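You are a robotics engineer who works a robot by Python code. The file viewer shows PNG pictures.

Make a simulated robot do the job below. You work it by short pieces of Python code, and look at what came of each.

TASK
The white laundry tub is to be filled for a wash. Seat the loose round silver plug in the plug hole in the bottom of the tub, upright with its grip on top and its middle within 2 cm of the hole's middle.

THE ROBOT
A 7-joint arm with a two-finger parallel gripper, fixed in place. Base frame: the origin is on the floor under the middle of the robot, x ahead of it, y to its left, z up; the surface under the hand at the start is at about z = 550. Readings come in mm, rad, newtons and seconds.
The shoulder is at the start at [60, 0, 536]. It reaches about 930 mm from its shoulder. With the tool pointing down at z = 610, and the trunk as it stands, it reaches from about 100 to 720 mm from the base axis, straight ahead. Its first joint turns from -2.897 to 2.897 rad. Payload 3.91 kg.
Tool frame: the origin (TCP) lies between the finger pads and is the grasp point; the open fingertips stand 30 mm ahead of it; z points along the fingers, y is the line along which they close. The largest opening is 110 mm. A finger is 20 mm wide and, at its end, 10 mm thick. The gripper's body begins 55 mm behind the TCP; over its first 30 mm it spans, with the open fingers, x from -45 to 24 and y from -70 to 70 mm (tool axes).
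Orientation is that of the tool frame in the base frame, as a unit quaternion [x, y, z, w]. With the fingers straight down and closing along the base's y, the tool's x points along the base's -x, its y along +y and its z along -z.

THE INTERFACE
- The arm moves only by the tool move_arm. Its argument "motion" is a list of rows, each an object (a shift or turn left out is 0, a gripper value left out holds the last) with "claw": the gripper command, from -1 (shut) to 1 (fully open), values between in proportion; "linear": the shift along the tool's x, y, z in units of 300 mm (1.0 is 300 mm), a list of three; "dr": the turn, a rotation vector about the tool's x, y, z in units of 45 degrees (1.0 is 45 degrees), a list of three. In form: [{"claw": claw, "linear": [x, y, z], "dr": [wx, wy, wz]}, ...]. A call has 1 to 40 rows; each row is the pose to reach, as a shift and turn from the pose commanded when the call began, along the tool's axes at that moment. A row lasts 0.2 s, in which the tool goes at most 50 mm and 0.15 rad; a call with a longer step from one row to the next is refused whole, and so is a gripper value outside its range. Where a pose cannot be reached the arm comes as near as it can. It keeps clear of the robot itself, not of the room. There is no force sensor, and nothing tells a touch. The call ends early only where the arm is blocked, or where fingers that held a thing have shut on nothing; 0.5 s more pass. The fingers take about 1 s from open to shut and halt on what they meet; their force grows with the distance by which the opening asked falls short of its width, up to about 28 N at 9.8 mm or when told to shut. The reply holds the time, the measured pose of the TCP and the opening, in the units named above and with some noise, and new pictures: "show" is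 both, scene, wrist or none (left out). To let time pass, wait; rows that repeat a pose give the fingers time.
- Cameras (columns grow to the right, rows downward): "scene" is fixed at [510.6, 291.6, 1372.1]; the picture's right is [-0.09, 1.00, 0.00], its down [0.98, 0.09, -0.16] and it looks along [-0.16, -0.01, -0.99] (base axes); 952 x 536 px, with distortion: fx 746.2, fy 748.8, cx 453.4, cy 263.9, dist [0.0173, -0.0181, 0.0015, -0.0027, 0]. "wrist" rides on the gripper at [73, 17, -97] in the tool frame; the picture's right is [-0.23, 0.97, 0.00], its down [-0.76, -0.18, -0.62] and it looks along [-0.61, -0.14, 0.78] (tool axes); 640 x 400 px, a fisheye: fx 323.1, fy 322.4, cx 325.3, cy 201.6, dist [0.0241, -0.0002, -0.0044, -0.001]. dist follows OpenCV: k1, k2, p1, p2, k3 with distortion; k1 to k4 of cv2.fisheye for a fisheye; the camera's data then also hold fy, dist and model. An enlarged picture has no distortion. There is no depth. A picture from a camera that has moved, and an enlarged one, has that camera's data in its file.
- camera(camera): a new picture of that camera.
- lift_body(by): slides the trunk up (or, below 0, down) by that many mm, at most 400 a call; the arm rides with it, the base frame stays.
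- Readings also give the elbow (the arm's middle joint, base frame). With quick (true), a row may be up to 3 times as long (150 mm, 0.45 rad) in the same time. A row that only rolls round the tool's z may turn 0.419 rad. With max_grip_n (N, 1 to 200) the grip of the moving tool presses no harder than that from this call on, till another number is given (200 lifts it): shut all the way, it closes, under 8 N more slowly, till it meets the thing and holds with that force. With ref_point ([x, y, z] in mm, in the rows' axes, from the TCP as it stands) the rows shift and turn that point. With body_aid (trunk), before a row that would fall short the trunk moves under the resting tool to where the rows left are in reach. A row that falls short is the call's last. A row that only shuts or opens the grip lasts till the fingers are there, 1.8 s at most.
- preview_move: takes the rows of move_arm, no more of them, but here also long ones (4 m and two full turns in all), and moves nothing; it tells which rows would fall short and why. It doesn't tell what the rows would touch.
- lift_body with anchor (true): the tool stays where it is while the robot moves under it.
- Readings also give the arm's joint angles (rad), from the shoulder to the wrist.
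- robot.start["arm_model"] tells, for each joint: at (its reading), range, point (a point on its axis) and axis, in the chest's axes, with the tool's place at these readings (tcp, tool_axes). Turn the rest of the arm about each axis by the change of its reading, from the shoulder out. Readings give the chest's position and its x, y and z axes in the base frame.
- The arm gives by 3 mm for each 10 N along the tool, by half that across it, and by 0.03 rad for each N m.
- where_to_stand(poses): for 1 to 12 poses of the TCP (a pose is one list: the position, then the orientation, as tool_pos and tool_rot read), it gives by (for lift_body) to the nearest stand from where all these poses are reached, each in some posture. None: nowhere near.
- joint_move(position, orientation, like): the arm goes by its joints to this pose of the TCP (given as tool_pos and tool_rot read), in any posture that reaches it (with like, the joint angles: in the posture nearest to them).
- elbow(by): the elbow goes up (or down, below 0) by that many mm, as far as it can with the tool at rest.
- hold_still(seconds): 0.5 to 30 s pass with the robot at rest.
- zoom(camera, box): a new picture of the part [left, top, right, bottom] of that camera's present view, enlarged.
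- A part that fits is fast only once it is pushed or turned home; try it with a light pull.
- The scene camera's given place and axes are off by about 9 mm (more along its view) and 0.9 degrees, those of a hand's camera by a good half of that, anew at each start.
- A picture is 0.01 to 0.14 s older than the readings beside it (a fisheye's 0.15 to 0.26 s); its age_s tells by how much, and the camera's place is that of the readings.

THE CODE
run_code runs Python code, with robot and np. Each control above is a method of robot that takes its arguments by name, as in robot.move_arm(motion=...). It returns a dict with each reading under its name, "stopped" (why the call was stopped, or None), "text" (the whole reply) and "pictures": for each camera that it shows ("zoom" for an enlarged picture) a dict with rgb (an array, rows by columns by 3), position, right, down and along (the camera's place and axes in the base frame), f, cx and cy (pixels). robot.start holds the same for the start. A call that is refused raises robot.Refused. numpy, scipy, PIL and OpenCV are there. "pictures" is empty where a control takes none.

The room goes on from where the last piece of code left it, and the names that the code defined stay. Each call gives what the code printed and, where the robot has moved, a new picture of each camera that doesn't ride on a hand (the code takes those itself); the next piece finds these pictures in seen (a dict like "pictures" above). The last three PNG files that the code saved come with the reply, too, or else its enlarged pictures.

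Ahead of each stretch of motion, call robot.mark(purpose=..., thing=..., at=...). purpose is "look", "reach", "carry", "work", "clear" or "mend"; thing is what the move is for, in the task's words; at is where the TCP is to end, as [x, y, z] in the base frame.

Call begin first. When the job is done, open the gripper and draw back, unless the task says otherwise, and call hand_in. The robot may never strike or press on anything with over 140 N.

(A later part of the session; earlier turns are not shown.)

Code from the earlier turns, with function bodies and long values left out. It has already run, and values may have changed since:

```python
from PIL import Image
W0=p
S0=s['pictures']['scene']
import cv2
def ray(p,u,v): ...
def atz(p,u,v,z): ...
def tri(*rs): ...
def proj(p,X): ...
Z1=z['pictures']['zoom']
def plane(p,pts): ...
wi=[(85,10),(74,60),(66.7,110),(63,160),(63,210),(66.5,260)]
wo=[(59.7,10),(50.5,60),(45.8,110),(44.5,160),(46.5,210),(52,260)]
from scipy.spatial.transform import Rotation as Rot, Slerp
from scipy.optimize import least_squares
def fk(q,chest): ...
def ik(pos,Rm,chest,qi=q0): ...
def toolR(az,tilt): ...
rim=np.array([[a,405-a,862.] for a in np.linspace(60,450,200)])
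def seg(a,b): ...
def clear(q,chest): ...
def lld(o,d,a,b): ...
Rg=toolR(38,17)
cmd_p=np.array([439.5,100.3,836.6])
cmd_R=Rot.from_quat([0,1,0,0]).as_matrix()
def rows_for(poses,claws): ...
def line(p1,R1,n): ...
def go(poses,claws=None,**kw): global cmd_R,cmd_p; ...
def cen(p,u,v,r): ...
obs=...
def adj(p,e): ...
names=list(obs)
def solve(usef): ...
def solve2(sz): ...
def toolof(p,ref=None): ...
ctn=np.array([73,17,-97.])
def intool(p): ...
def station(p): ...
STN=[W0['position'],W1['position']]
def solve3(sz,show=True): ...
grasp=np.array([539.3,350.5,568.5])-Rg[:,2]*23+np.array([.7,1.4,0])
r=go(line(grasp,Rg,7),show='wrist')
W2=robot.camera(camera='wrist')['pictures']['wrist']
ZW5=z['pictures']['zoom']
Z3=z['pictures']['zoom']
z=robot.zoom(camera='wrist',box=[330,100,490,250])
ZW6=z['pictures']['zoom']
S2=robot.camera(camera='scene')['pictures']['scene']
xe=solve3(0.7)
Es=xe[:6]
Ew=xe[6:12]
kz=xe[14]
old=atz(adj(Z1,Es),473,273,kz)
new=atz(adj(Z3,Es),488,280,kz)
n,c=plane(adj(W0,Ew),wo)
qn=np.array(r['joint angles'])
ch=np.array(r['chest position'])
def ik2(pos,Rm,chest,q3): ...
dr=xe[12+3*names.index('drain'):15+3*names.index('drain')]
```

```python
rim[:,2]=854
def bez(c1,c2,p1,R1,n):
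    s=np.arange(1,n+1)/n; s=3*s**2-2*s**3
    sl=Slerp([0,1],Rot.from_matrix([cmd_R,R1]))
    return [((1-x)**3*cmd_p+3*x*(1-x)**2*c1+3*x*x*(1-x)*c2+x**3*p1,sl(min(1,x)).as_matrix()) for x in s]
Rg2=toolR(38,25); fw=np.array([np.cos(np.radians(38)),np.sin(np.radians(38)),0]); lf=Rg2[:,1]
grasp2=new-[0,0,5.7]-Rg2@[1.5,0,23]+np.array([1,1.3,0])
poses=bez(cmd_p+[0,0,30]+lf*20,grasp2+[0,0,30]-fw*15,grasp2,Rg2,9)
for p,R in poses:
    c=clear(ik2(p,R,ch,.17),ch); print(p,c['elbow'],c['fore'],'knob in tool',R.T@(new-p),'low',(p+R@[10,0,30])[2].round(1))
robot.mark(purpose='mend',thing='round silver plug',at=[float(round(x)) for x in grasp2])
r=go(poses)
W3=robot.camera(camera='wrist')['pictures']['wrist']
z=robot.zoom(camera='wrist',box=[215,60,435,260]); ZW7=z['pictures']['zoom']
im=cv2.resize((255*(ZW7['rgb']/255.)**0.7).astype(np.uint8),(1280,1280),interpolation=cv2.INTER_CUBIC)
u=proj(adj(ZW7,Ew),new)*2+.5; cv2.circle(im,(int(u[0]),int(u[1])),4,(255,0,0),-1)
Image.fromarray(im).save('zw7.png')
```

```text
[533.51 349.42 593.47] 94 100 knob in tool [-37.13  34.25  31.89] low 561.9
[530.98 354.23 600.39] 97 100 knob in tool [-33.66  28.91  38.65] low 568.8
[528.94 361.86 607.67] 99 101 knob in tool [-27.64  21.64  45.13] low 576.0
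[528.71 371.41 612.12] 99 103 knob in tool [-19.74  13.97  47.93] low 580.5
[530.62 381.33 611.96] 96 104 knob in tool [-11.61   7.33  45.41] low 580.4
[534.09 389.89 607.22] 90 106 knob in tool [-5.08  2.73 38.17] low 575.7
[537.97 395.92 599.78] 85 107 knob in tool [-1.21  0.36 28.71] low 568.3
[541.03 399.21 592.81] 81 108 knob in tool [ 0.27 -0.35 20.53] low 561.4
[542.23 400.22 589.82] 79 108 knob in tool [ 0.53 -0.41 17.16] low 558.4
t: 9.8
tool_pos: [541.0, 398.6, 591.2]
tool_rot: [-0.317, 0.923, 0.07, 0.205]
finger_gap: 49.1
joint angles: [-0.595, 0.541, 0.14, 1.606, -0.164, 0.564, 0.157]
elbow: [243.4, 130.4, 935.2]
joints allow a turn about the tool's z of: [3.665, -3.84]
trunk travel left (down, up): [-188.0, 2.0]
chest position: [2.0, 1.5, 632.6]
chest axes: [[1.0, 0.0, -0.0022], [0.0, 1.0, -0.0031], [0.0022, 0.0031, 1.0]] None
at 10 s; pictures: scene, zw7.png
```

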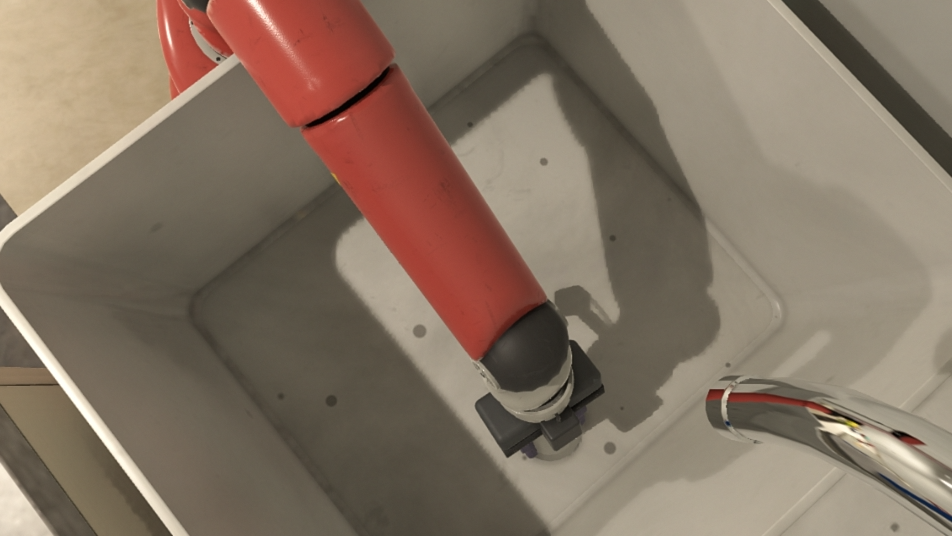

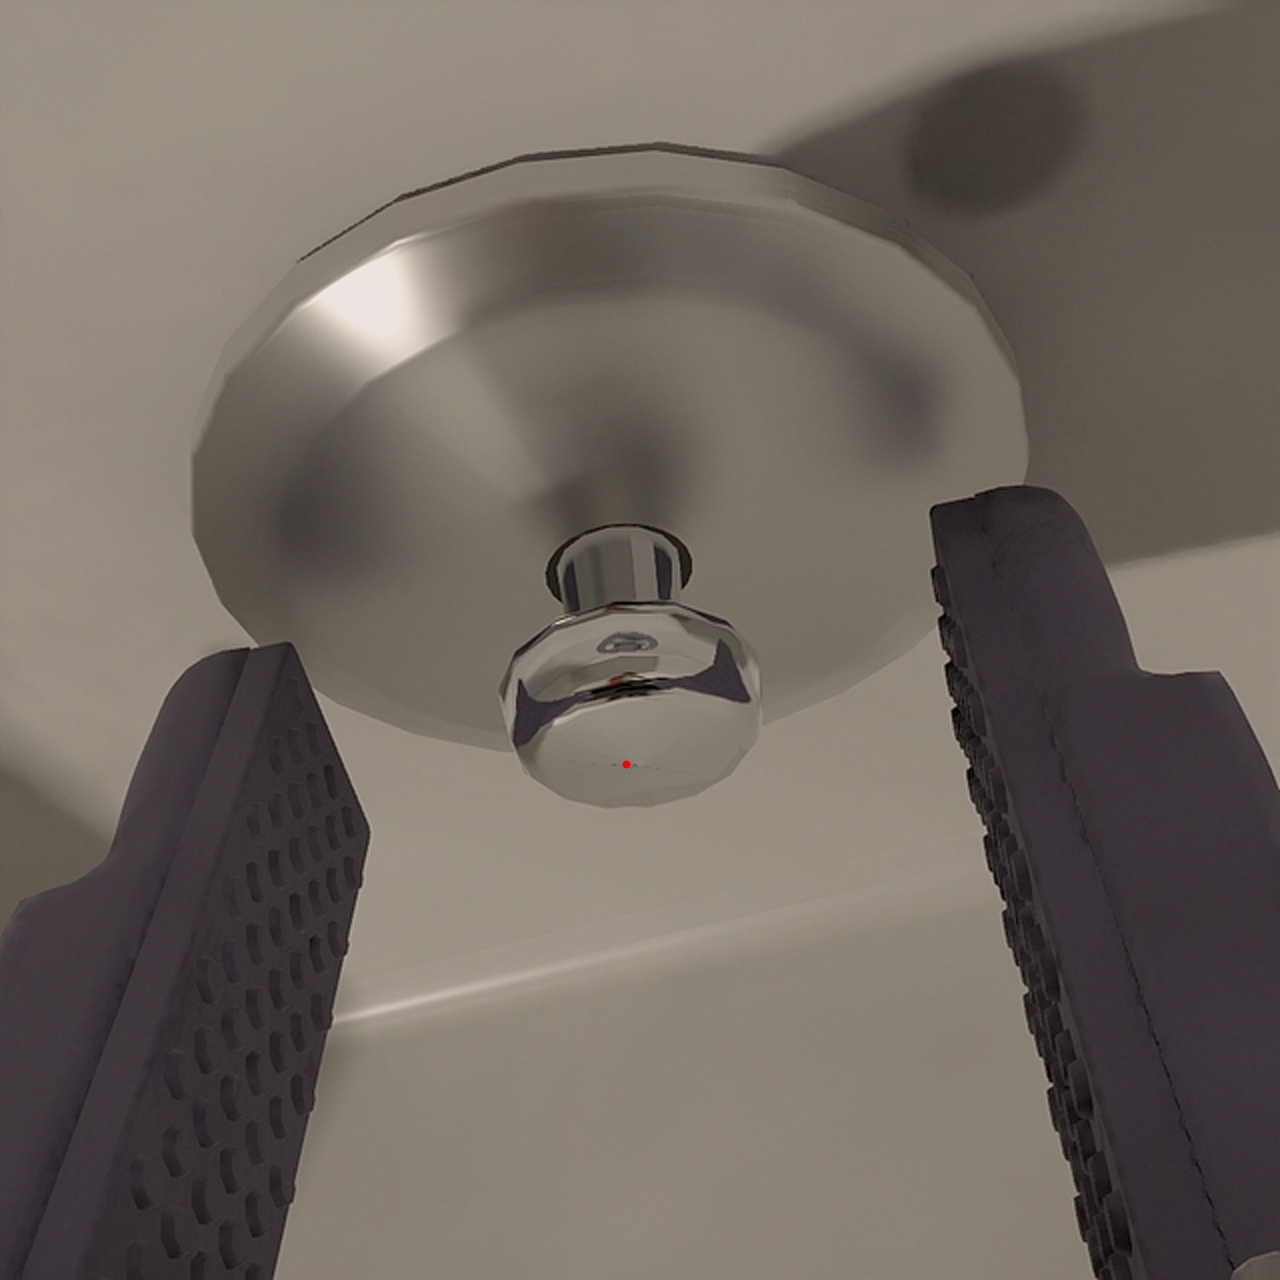

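```python
robot.mark(purpose='reach',thing='round silver plug',at=[float(round(x)) for x in grasp2])
r=robot.move_arm(motion=[{'claw':-1}]); print(r['text'])
z=robot.zoom(camera='wrist',box=[215,60,435,260]); ZW8=z['pictures']['zoom']
im=cv2.resize((255*(ZW8['rgb']/255.)**0.7).astype(np.uint8),(1280,1280),interpolation=cv2.INTER_CUBIC)
Image.fromarray(im).save('zw8.png')
z=robot.zoom(camera='wrist',box=[0,0,640,200]); ZW9=z['pictures']['zoom']
im=cv2.resize(ZW9['rgb'],(1280,1280),interpolation=cv2.INTER_CUBIC)
for a in np.linspace(0,6.28,40):
    u=proj(adj(ZW9,Ew),np.r_[dr[:2],548]+[46*np.cos(a),46*np.sin(a),0])*2+.5; cv2.circle(im,(int(u[0]),int(u[1])),2,(255,0,0),-1)
Image.fromarray(im).save('zw9.png')
```

```text
t: 10.6
tool_pos: [541.3, 398.8, 591.0]
tool_rot: [-0.317, 0.924, 0.071, 0.203]
finger_gap: 19.1
joint angles: [-0.595, 0.543, 0.14, 1.602, -0.164, 0.569, 0.157]
elbow: [244.6, 133.6, 935.1]
joints allow a turn about the tool's z of: [3.665, -3.84]
trunk travel left (down, up): [-188.0, 2.0]
chest position: [1.9, 1.4, 632.6]
chest axes: [[1.0, 0.0, -0.0021], [0.0, 1.0, -0.003], [0.0021, 0.003, 1.0]]
at 11 s; pictures: scene, zw8.png, zw9.png
```

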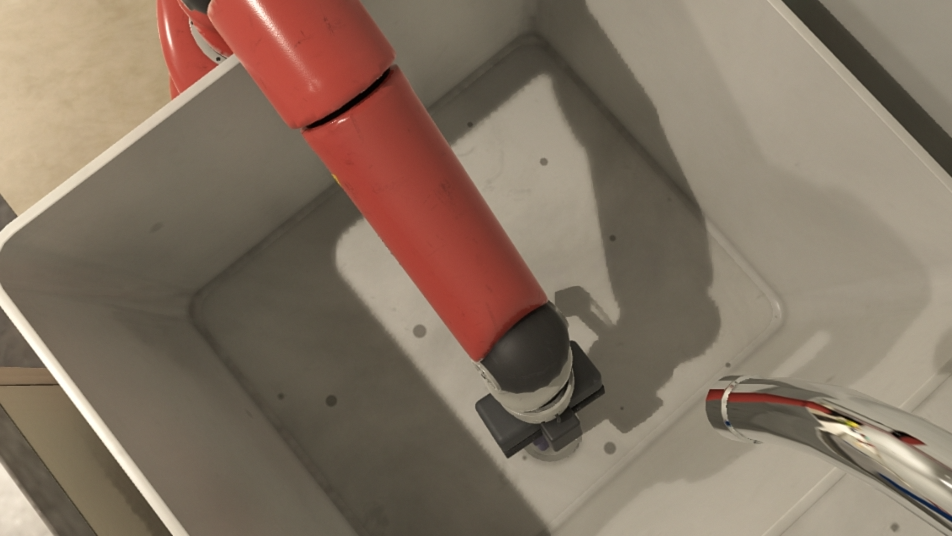

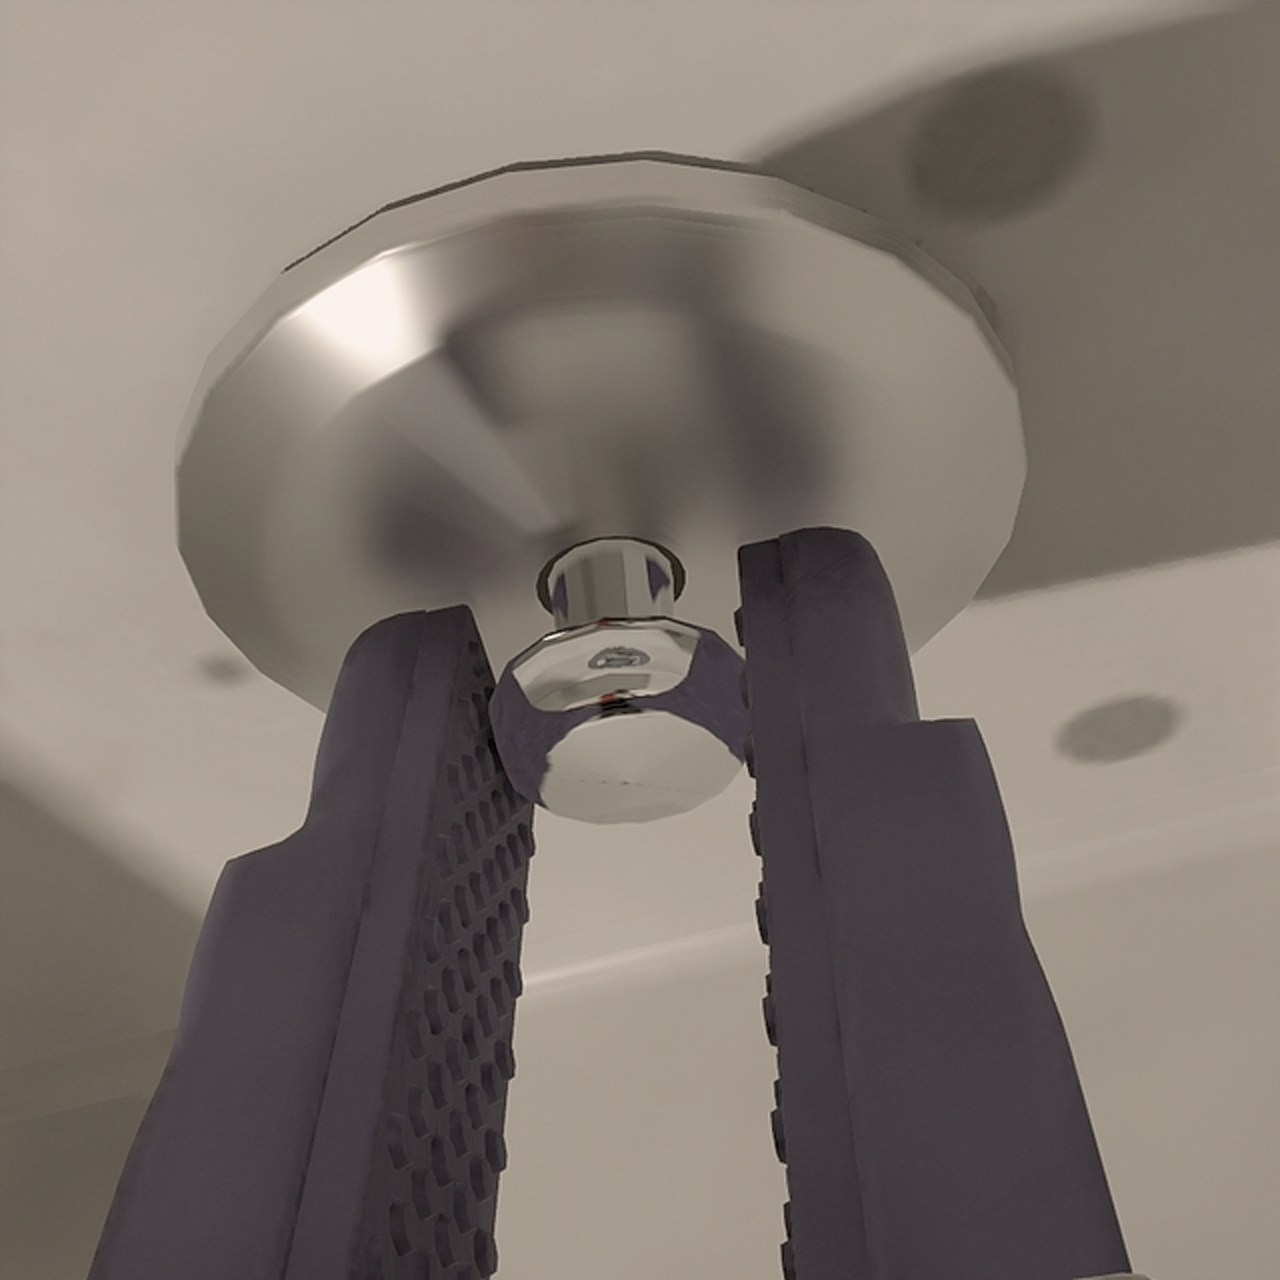

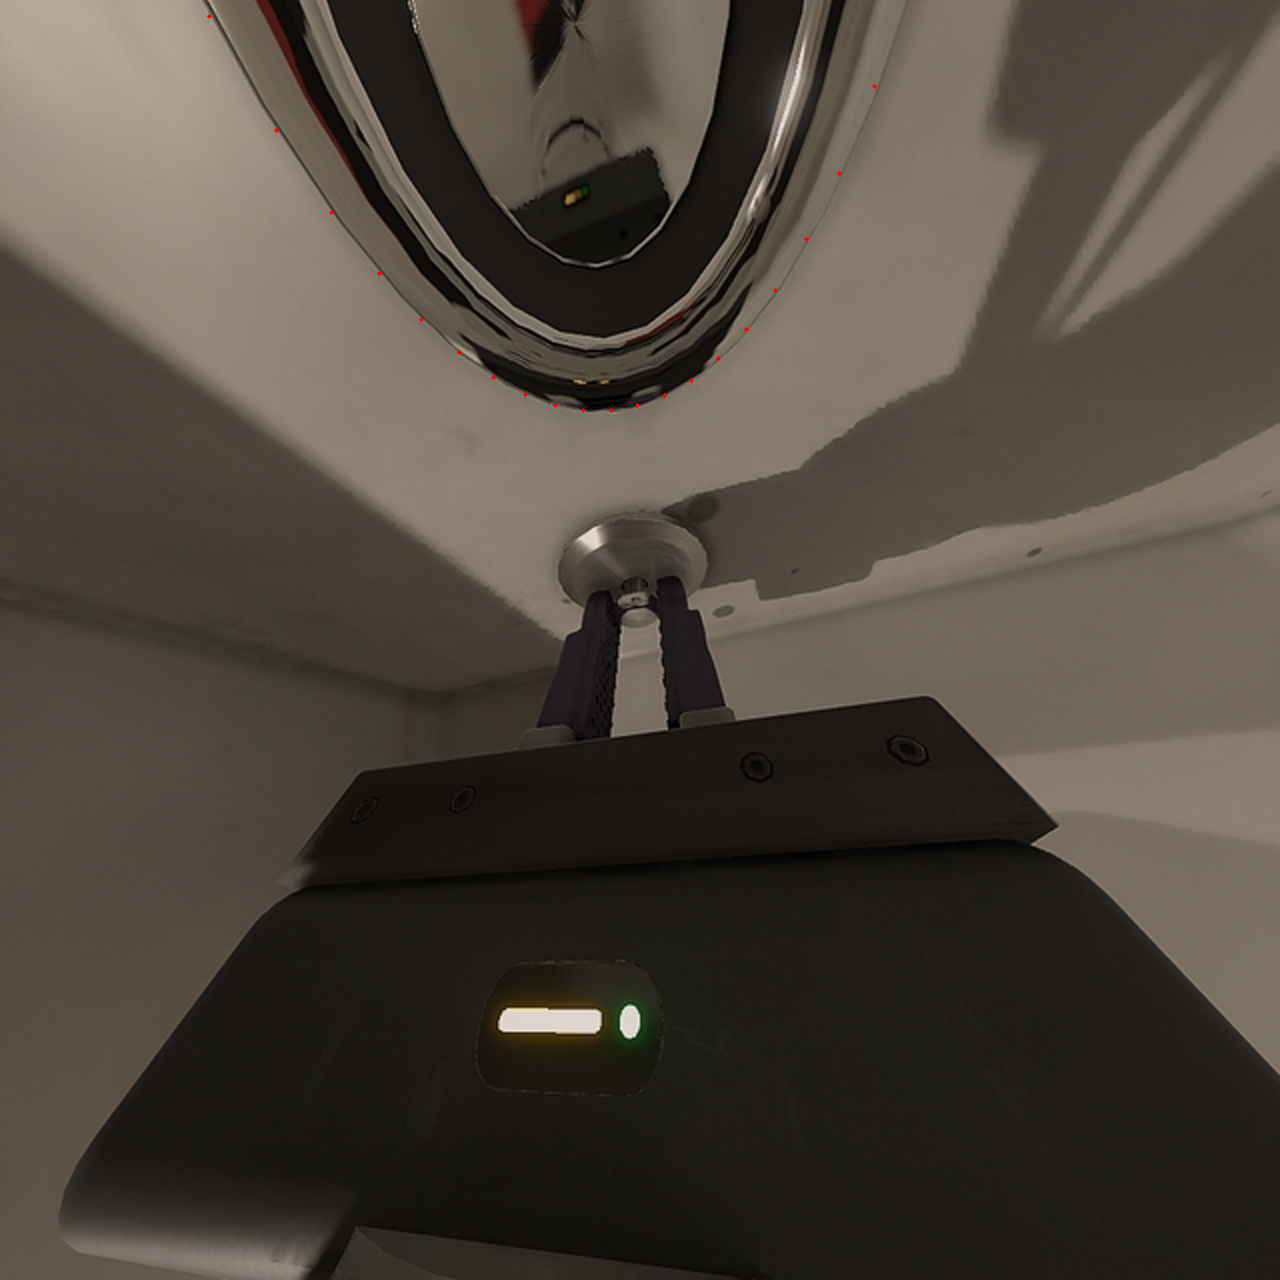

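```python
kt=Rg2.T@(new-np.array([541.15,398.7,591.1])); kt[1]=0; kt[0]-=0.7; print(kt)
Rd=toolR(15,25)
seat=np.r_[dr[:2],kz]-Rd@kt   # plug's underside at floor level
above=seat+[0.4,0.5,13]
poses=bez(cmd_p+[0,0,42],above+[0,0,30],above,Rd,12)
for p,R in poses+[(seat,Rd)]:
    c=clear(ik2(p,R,ch,.15),ch); print(p,c['elbow'],c['fore'],c['e2f'])
robot.mark(purpose='carry',thing='round silver plug',at=[float(round(x)) for x in seat+[0,0,2]])
r=go(poses)
z=robot.zoom(camera='wrist',box=[195,20,455,260]); ZW10=z['pictures']['zoom']
im=cv2.resize((255*(ZW10['rgb']/255.)**0.7).astype(np.uint8),(1280,1280),interpolation=cv2.INTER_CUBIC)
Tp=np.array(r['tool_pos']);TR=Rot.from_quat(r['tool_rot']).as_matrix(); kn=Tp+TR@kt; print('knob',kn,'drain',dr)
for a in np.linspace(0,6.28,40):
    u=proj(adj(ZW10,Ew),np.r_[dr[:2],548]+[46*np.cos(a),46*np.sin(a),0])*2+.5; cv2.circle(im,(int(u[0]),int(u[1])),2,(255,0,0),-1)
    u=proj(adj(ZW10,Ew),kn+[35*np.cos(a),35*np.sin(a),-26.5])*2+.5; cv2.circle(im,(int(u[0]),int(u[1])),2,(0,255,0),-1)
Image.fromarray(im).save('zw10.png')
```

```text
[-1.25  0.   19.08]
[542.12 400.17 592.26] 80 108 72
[540.65 399.41 598.5 ] 83 108 74
[535.58 396.83 606.61] 90 106 78
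[525.31 391.59 614.56] 100 103 83
[509.97 383.76 620.66] 114 98 88
[491.51 374.35 623.81] 130 95 92
[473.06 364.93 623.66] 144 90 93
[457.72 357.1  620.55] 154 85 92
[447.45 351.86 615.49] 158 80 90
[442.38 349.28 609.94] 159 77 88
[440.91 348.53 605.54] 157 75 86
[440.8  348.47 603.8 ] 156 75 85
[440.4  347.97 590.8 ] 150 71 80
t: 13.5
tool_pos: [439.7, 346.2, 605.5]
tool_rot: [-0.128, 0.968, 0.029, 0.213]
finger_gap: 19.1
joint angles: [-0.927, 0.295, -0.115, 1.955, -0.374, 0.55, 0.848]
elbow: [150.9, 111.5, 980.1]
joints allow a turn about the tool's z of: [3.316, -4.363]
trunk travel left (down, up): [-188.0, 2.0]
chest position: [1.4, 1.3, 632.6]
chest axes: [[1.0, 0.0, -0.0013], [0.0, 1.0, -0.0029], [0.0013, 0.0029, 1.0]] None
knob [448.53 348.61 588.71] drain [449.28 350.35 550.43]
at 13 s; pictures: scene, zw10.png
```

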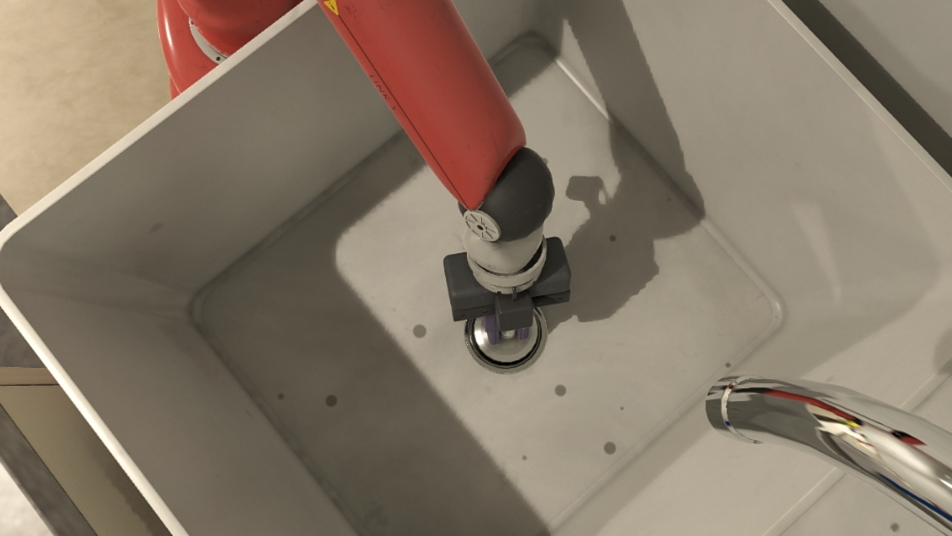

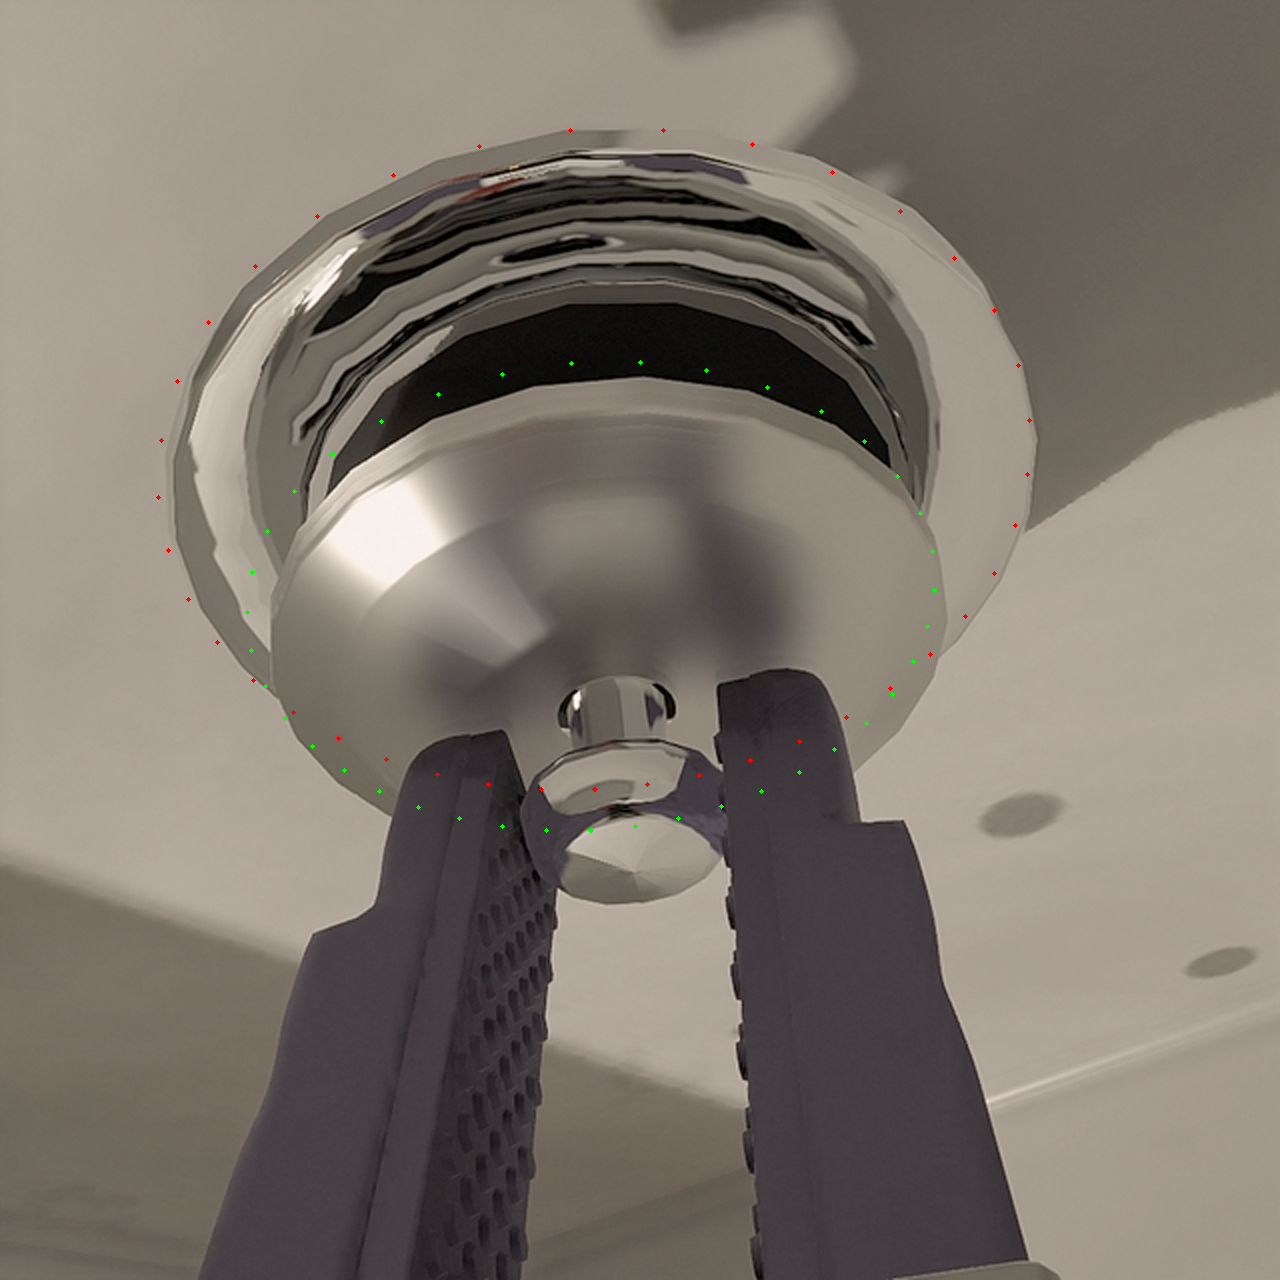

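```python
qn=np.array(r['joint angles']); print(clear(qn,ch))
tgt=cmd_p+[0,0.8,-14.5]
robot.mark(purpose='carry',thing='round silver plug',at=[float(round(x)) for x in tgt])
r=go(line(tgt,Rd,4))
z=robot.zoom(camera='wrist',box=[195,20,455,260]); ZW11=z['pictures']['zoom']
im=cv2.resize((255*(ZW11['rgb']/255.)**0.7).astype(np.uint8),(1280,1280),interpolation=cv2.INTER_CUBIC)
Tp=np.array(r['tool_pos']);TR=Rot.from_quat(r['tool_rot']).as_matrix(); kn=Tp+TR@kt; print('cmd',cmd_p,'knob',kn,'drain',dr)
Image.fromarray(im).save('zw11.png')
z=robot.zoom(camera='scene',box=[455,281,555,381]); Z4=z['pictures']['zoom']; Image.fromarray(Z4['rgb']).save('z4.png')
```

```text
{'elbow': 161, 'upper': 169, 'upl': 140, 'fore': 75, 'e2f': 88, 'forel': 54}
t: 14.6
tool_pos: [440.9, 348.1, 592.1]
tool_rot: [-0.128, 0.968, 0.029, 0.213]
finger_gap: 19.1
joint angles: [-0.932, 0.318, -0.124, 1.969, -0.387, 0.513, 0.867]
elbow: [155.3, 121.0, 978.1]
joints allow a turn about the tool's z of: [3.316, -4.363]
trunk travel left (down, up): [-188.0, 2.0]
chest position: [0.5, 2.3, 632.3]
chest axes: [[1.0, 0.0001, -0.001], [-0.0001, 1.0, -0.0029], [0.001, 0.0029, 1.0]] None
cmd [440.8  349.27 589.3 ] knob [449.73 350.51 575.31] drain [449.28 350.35 550.43]
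at 15 s; pictures: scene, zw11.png, z4.png
```

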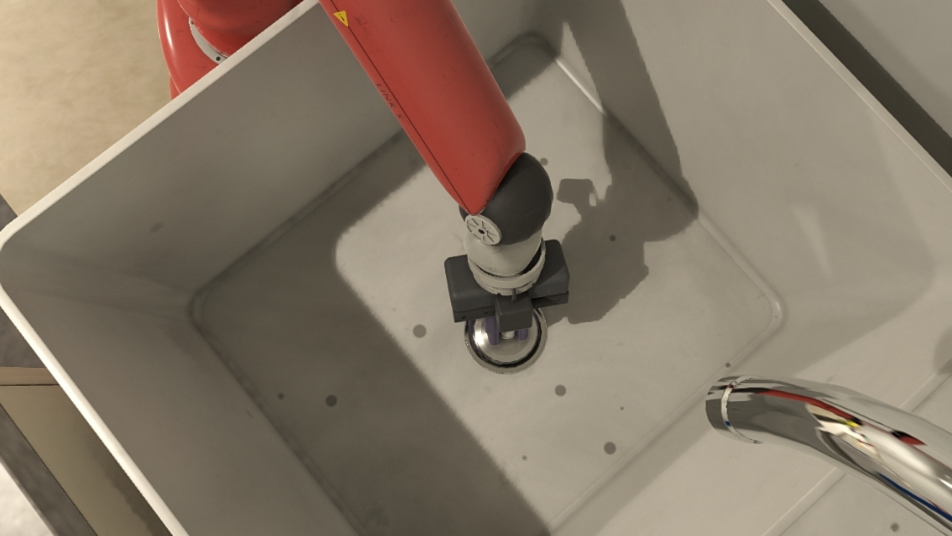

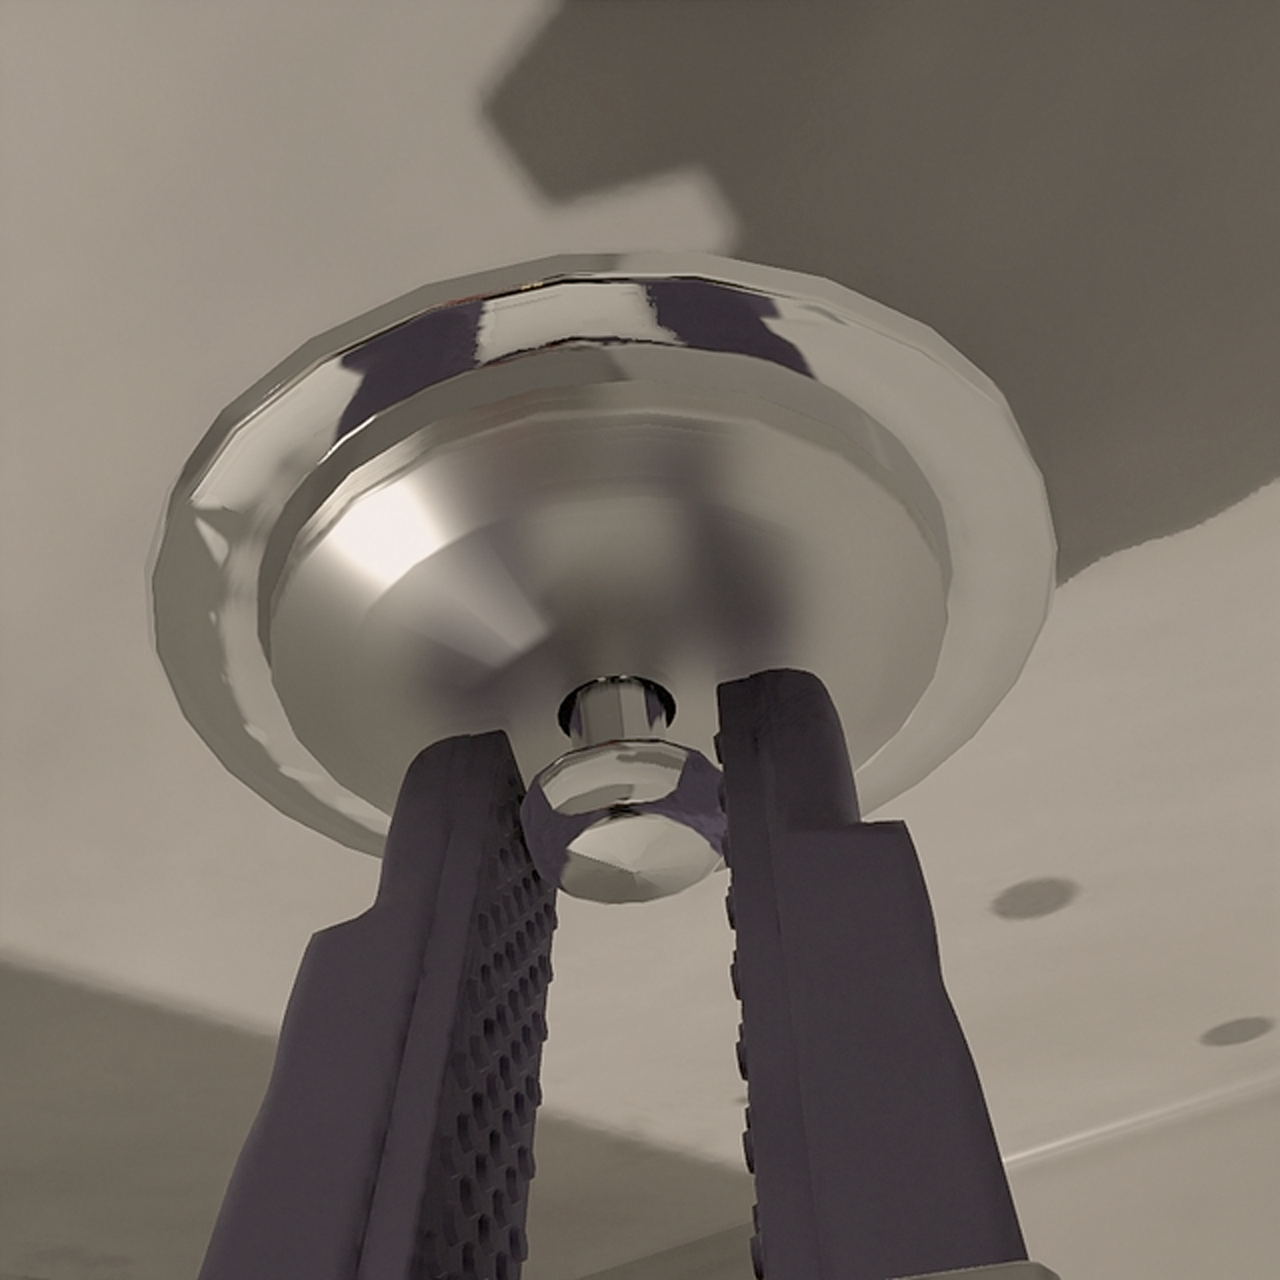

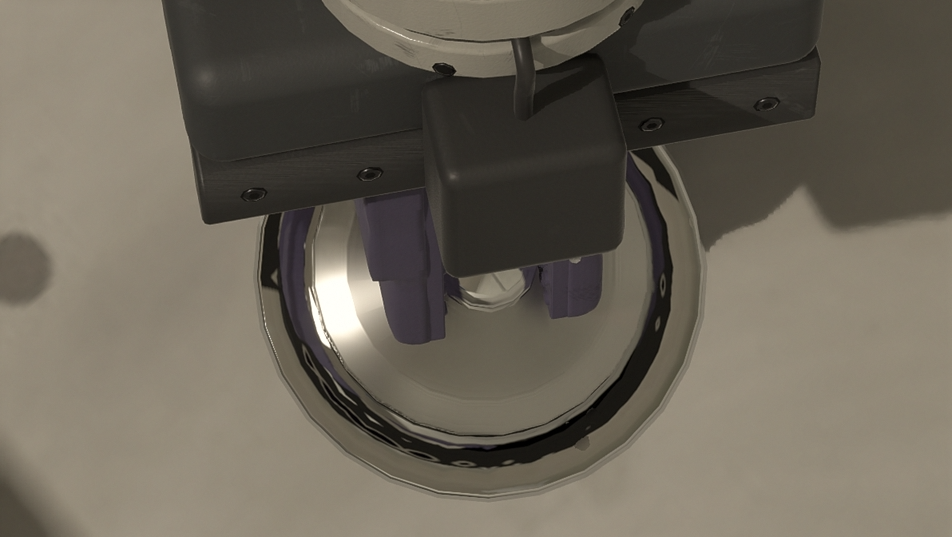

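```python
tgt=cmd_p+[0,0,-3]
robot.mark(purpose='work',thing='round silver plug',at=[float(round(x)) for x in tgt])
r=go(line(tgt,Rd,2)); print(cmd_p)
z=robot.zoom(camera='wrist',box=[195,20,455,260]); ZW12=z['pictures']['zoom']
im=cv2.resize((255*(ZW12['rgb']/255.)**0.7).astype(np.uint8),(1280,1280),interpolation=cv2.INTER_CUBIC)
Image.fromarray(im).save('zw12.png')
```

```text
t: 15.1
tool_pos: [440.8, 348.0, 592.0]
tool_rot: [-0.128, 0.968, 0.029, 0.214]
finger_gap: 19.1
joint angles: [-0.934, 0.318, -0.124, 1.97, -0.389, 0.51, 0.871]
elbow: [155.3, 121.0, 978.1]
joints allow a turn about the tool's z of: [3.316, -4.363]
trunk travel left (down, up): [-188.0, 2.0]
chest position: [0.4, 2.2, 632.4]
chest axes: [[1.0, 0.0, -0.0008], [0.0, 1.0, -0.0026], [0.0008, 0.0026, 1.0]] None
[440.8  349.27 586.3 ]
at 15 s; pictures: scene, zw12.png
```

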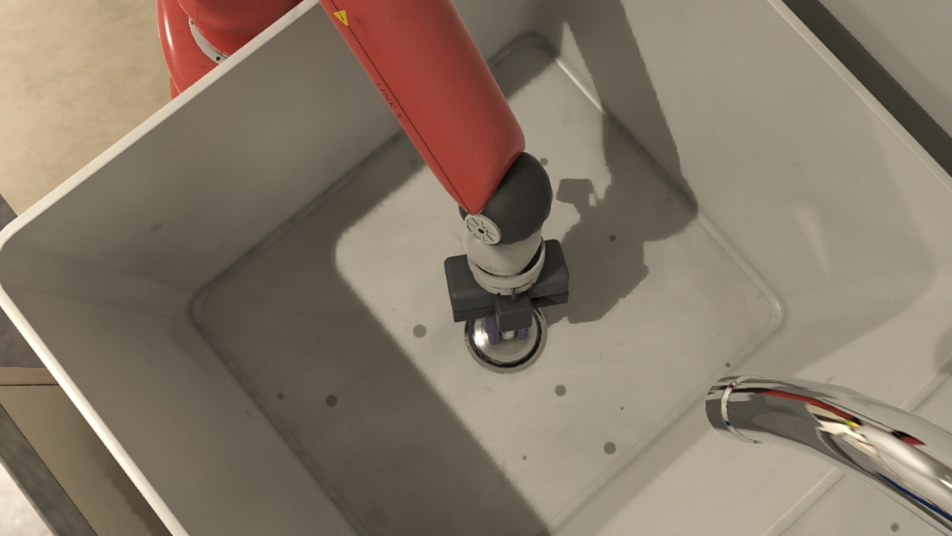

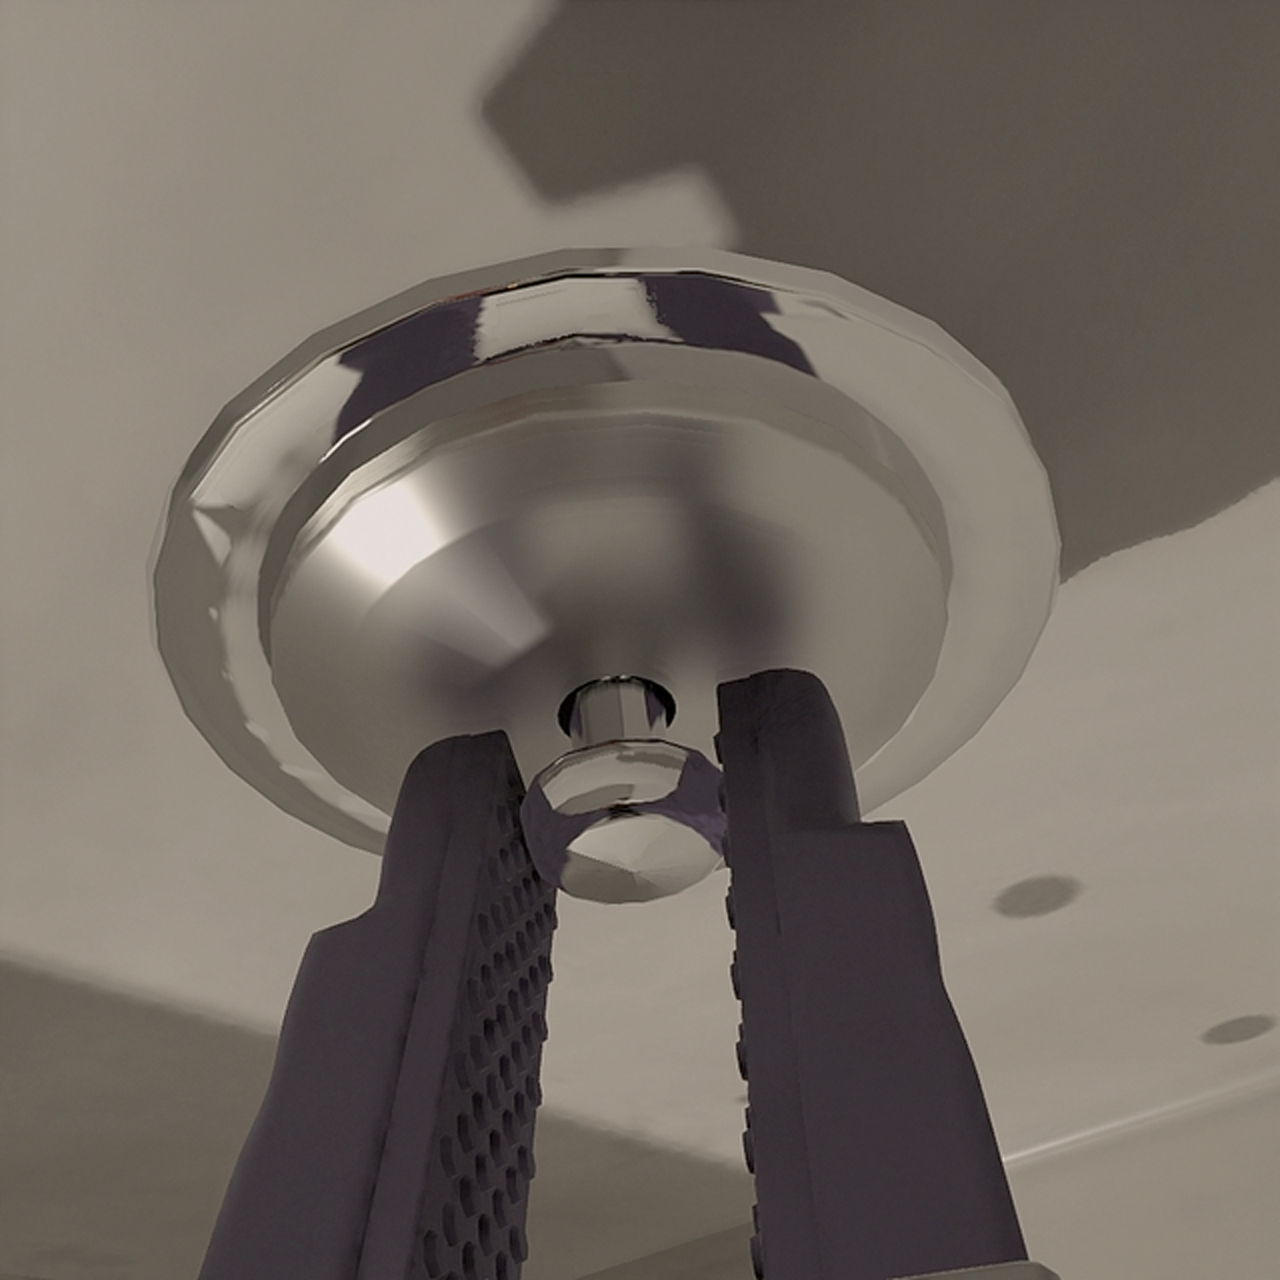

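```python
Re=toolR(15,10); end=np.array([430,235,790.])
p_rel=cmd_p+[0,0,4.3]
keep=cmd_p.copy(); cmd_p=p_rel
back=bez(p_rel+[-3,0,100],end+[0,50,-60],end,Re,11); cmd_p=keep
ok=True
for p,R in back:
    q=ik2(p,R,ch,-.12); c=clear(q,ch); cam=p+R@ctn; dc=np.linalg.norm(rim-cam,axis=1).min(); wr=fk(q,ch)[0][5]
    dt=min(np.linalg.norm(wr-atz(S0,715,405,zz)) for zz in range(900,1150,10)); print(p.round(),c['elbow'],c['fore'],round(dc),round(dt)); ok&=dc>70 and c['fore']>65 and dt>110
if ok:
    robot.mark(purpose='clear',thing='round silver plug',at=end.tolist())
    r=go([(p_rel,Rd),(p_rel,Rd)]+back,[-1,-0.15]+list(np.linspace(-0.15,1,12)[1:]))
    z=robot.zoom(camera='scene',box=[455,281,555,381]); Z5=z['pictures']['zoom']; Image.fromarray(Z5['rgb']).save('z5.png')
    W5=robot.camera(camera='wrist')['pictures']['wrist']; Image.fromarray(W5['rgb']).resize((1280,800),Image.LANCZOS).save('w5.png')
```

```text
[441. 349. 597.] 153 74 274 229
[440. 348. 615.] 161 79 259 218
[439. 343. 640.] 172 88 239 207
[437. 334. 667.] 185 98 217 202
[435. 320. 693.] 198 109 193 201
[433. 301. 717.] 211 120 170 203
[432. 282. 739.] 222 131 150 207
[431. 263. 759.] 231 141 134 211
[430. 248. 775.] 237 150 123 215
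[430. 239. 786.] 240 157 118 217
[430. 235. 790.] 241 159 117 218
t: 18.4
tool_pos: [429.9, 232.8, 792.2]
tool_rot: [-0.13, 0.988, 0.009, 0.087]
finger_gap: 109.9
joint angles: [-0.688, 0.042, -0.105, 1.672, -0.056, 1.262, 0.333]
elbow: [102.4, 32.2, 1003.1]
joints allow a turn about the tool's z of: [2.618, -3.316]
trunk travel left (down, up): [-188.0, 2.0]
chest position: [0.6, 1.8, 632.3]
chest axes: [[1.0, 0.0, -0.0011], [0.0, 1.0, -0.0021], [0.0011, 0.0021, 1.0]] None
at 18 s; pictures: scene, z5.png, w5.png
```

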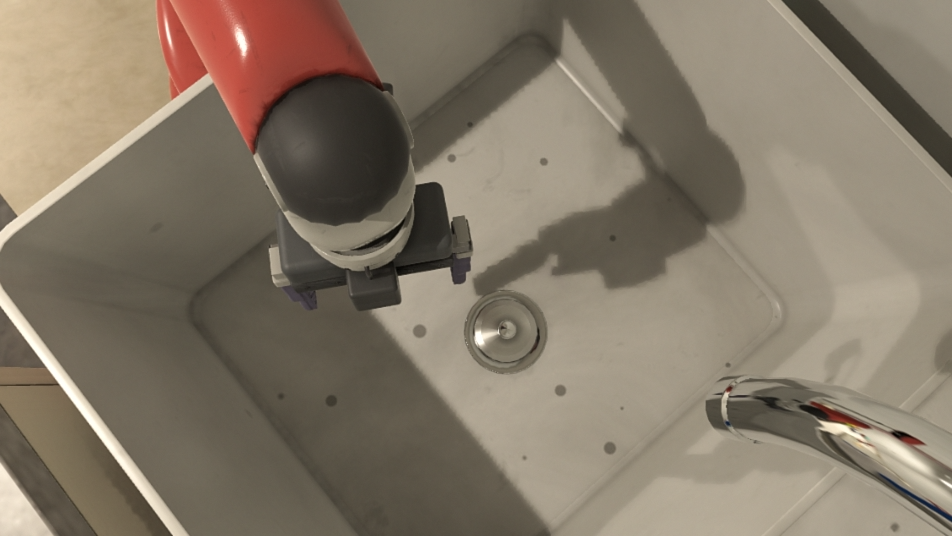

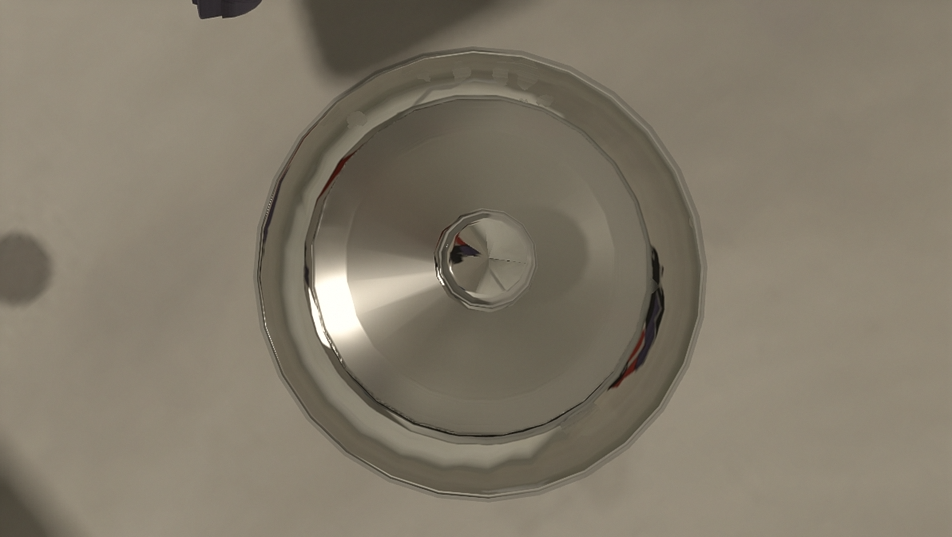

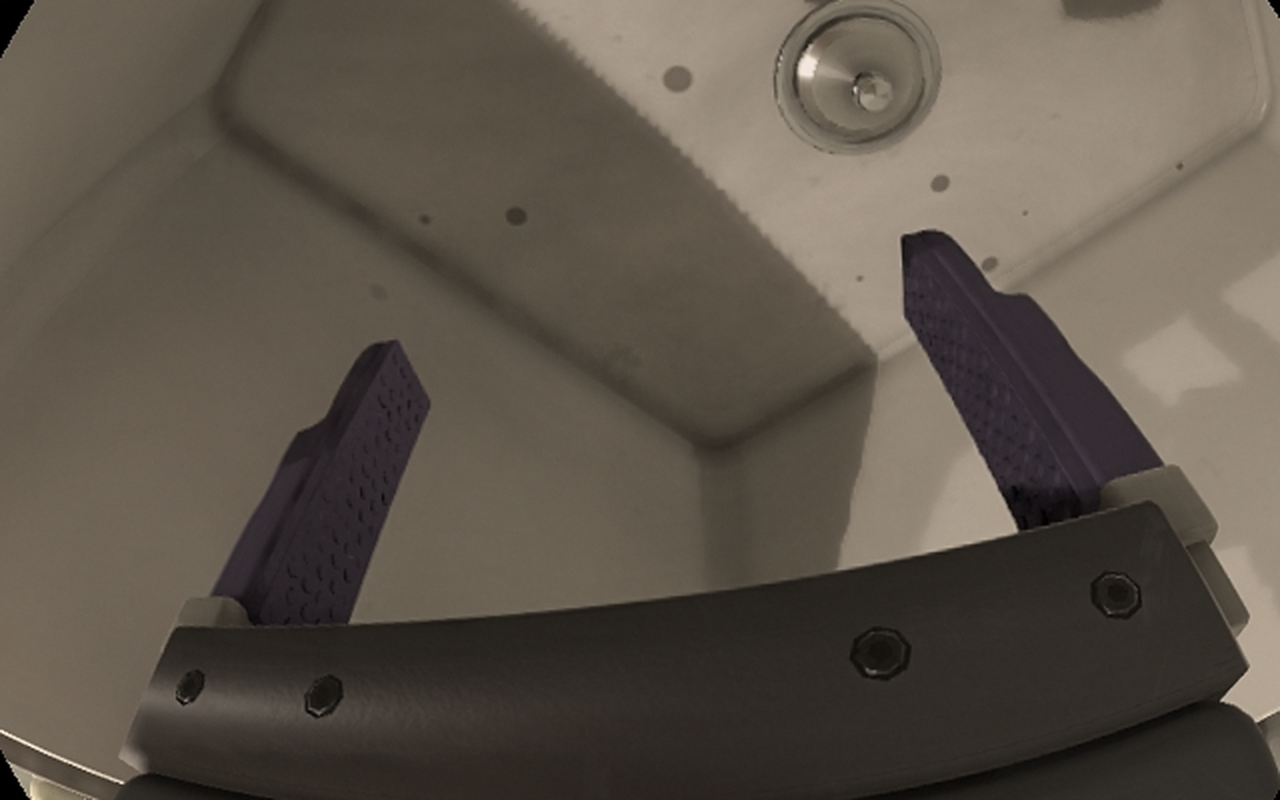

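```python
a=atz(adj(Z5,Es),488,259,575.3); b=atz(adj(Z5,Es),481,273,548); print(a,b,np.linalg.norm((a-b)[:2]))
```

```text
[448.88 349.49 575.3 ] [449.67 350.27 548.  ] 1.1056003159673409
at 18 s; pictures: none, as the robot has not moved
```

Request:
hand_in()

```text
Handed in.
```

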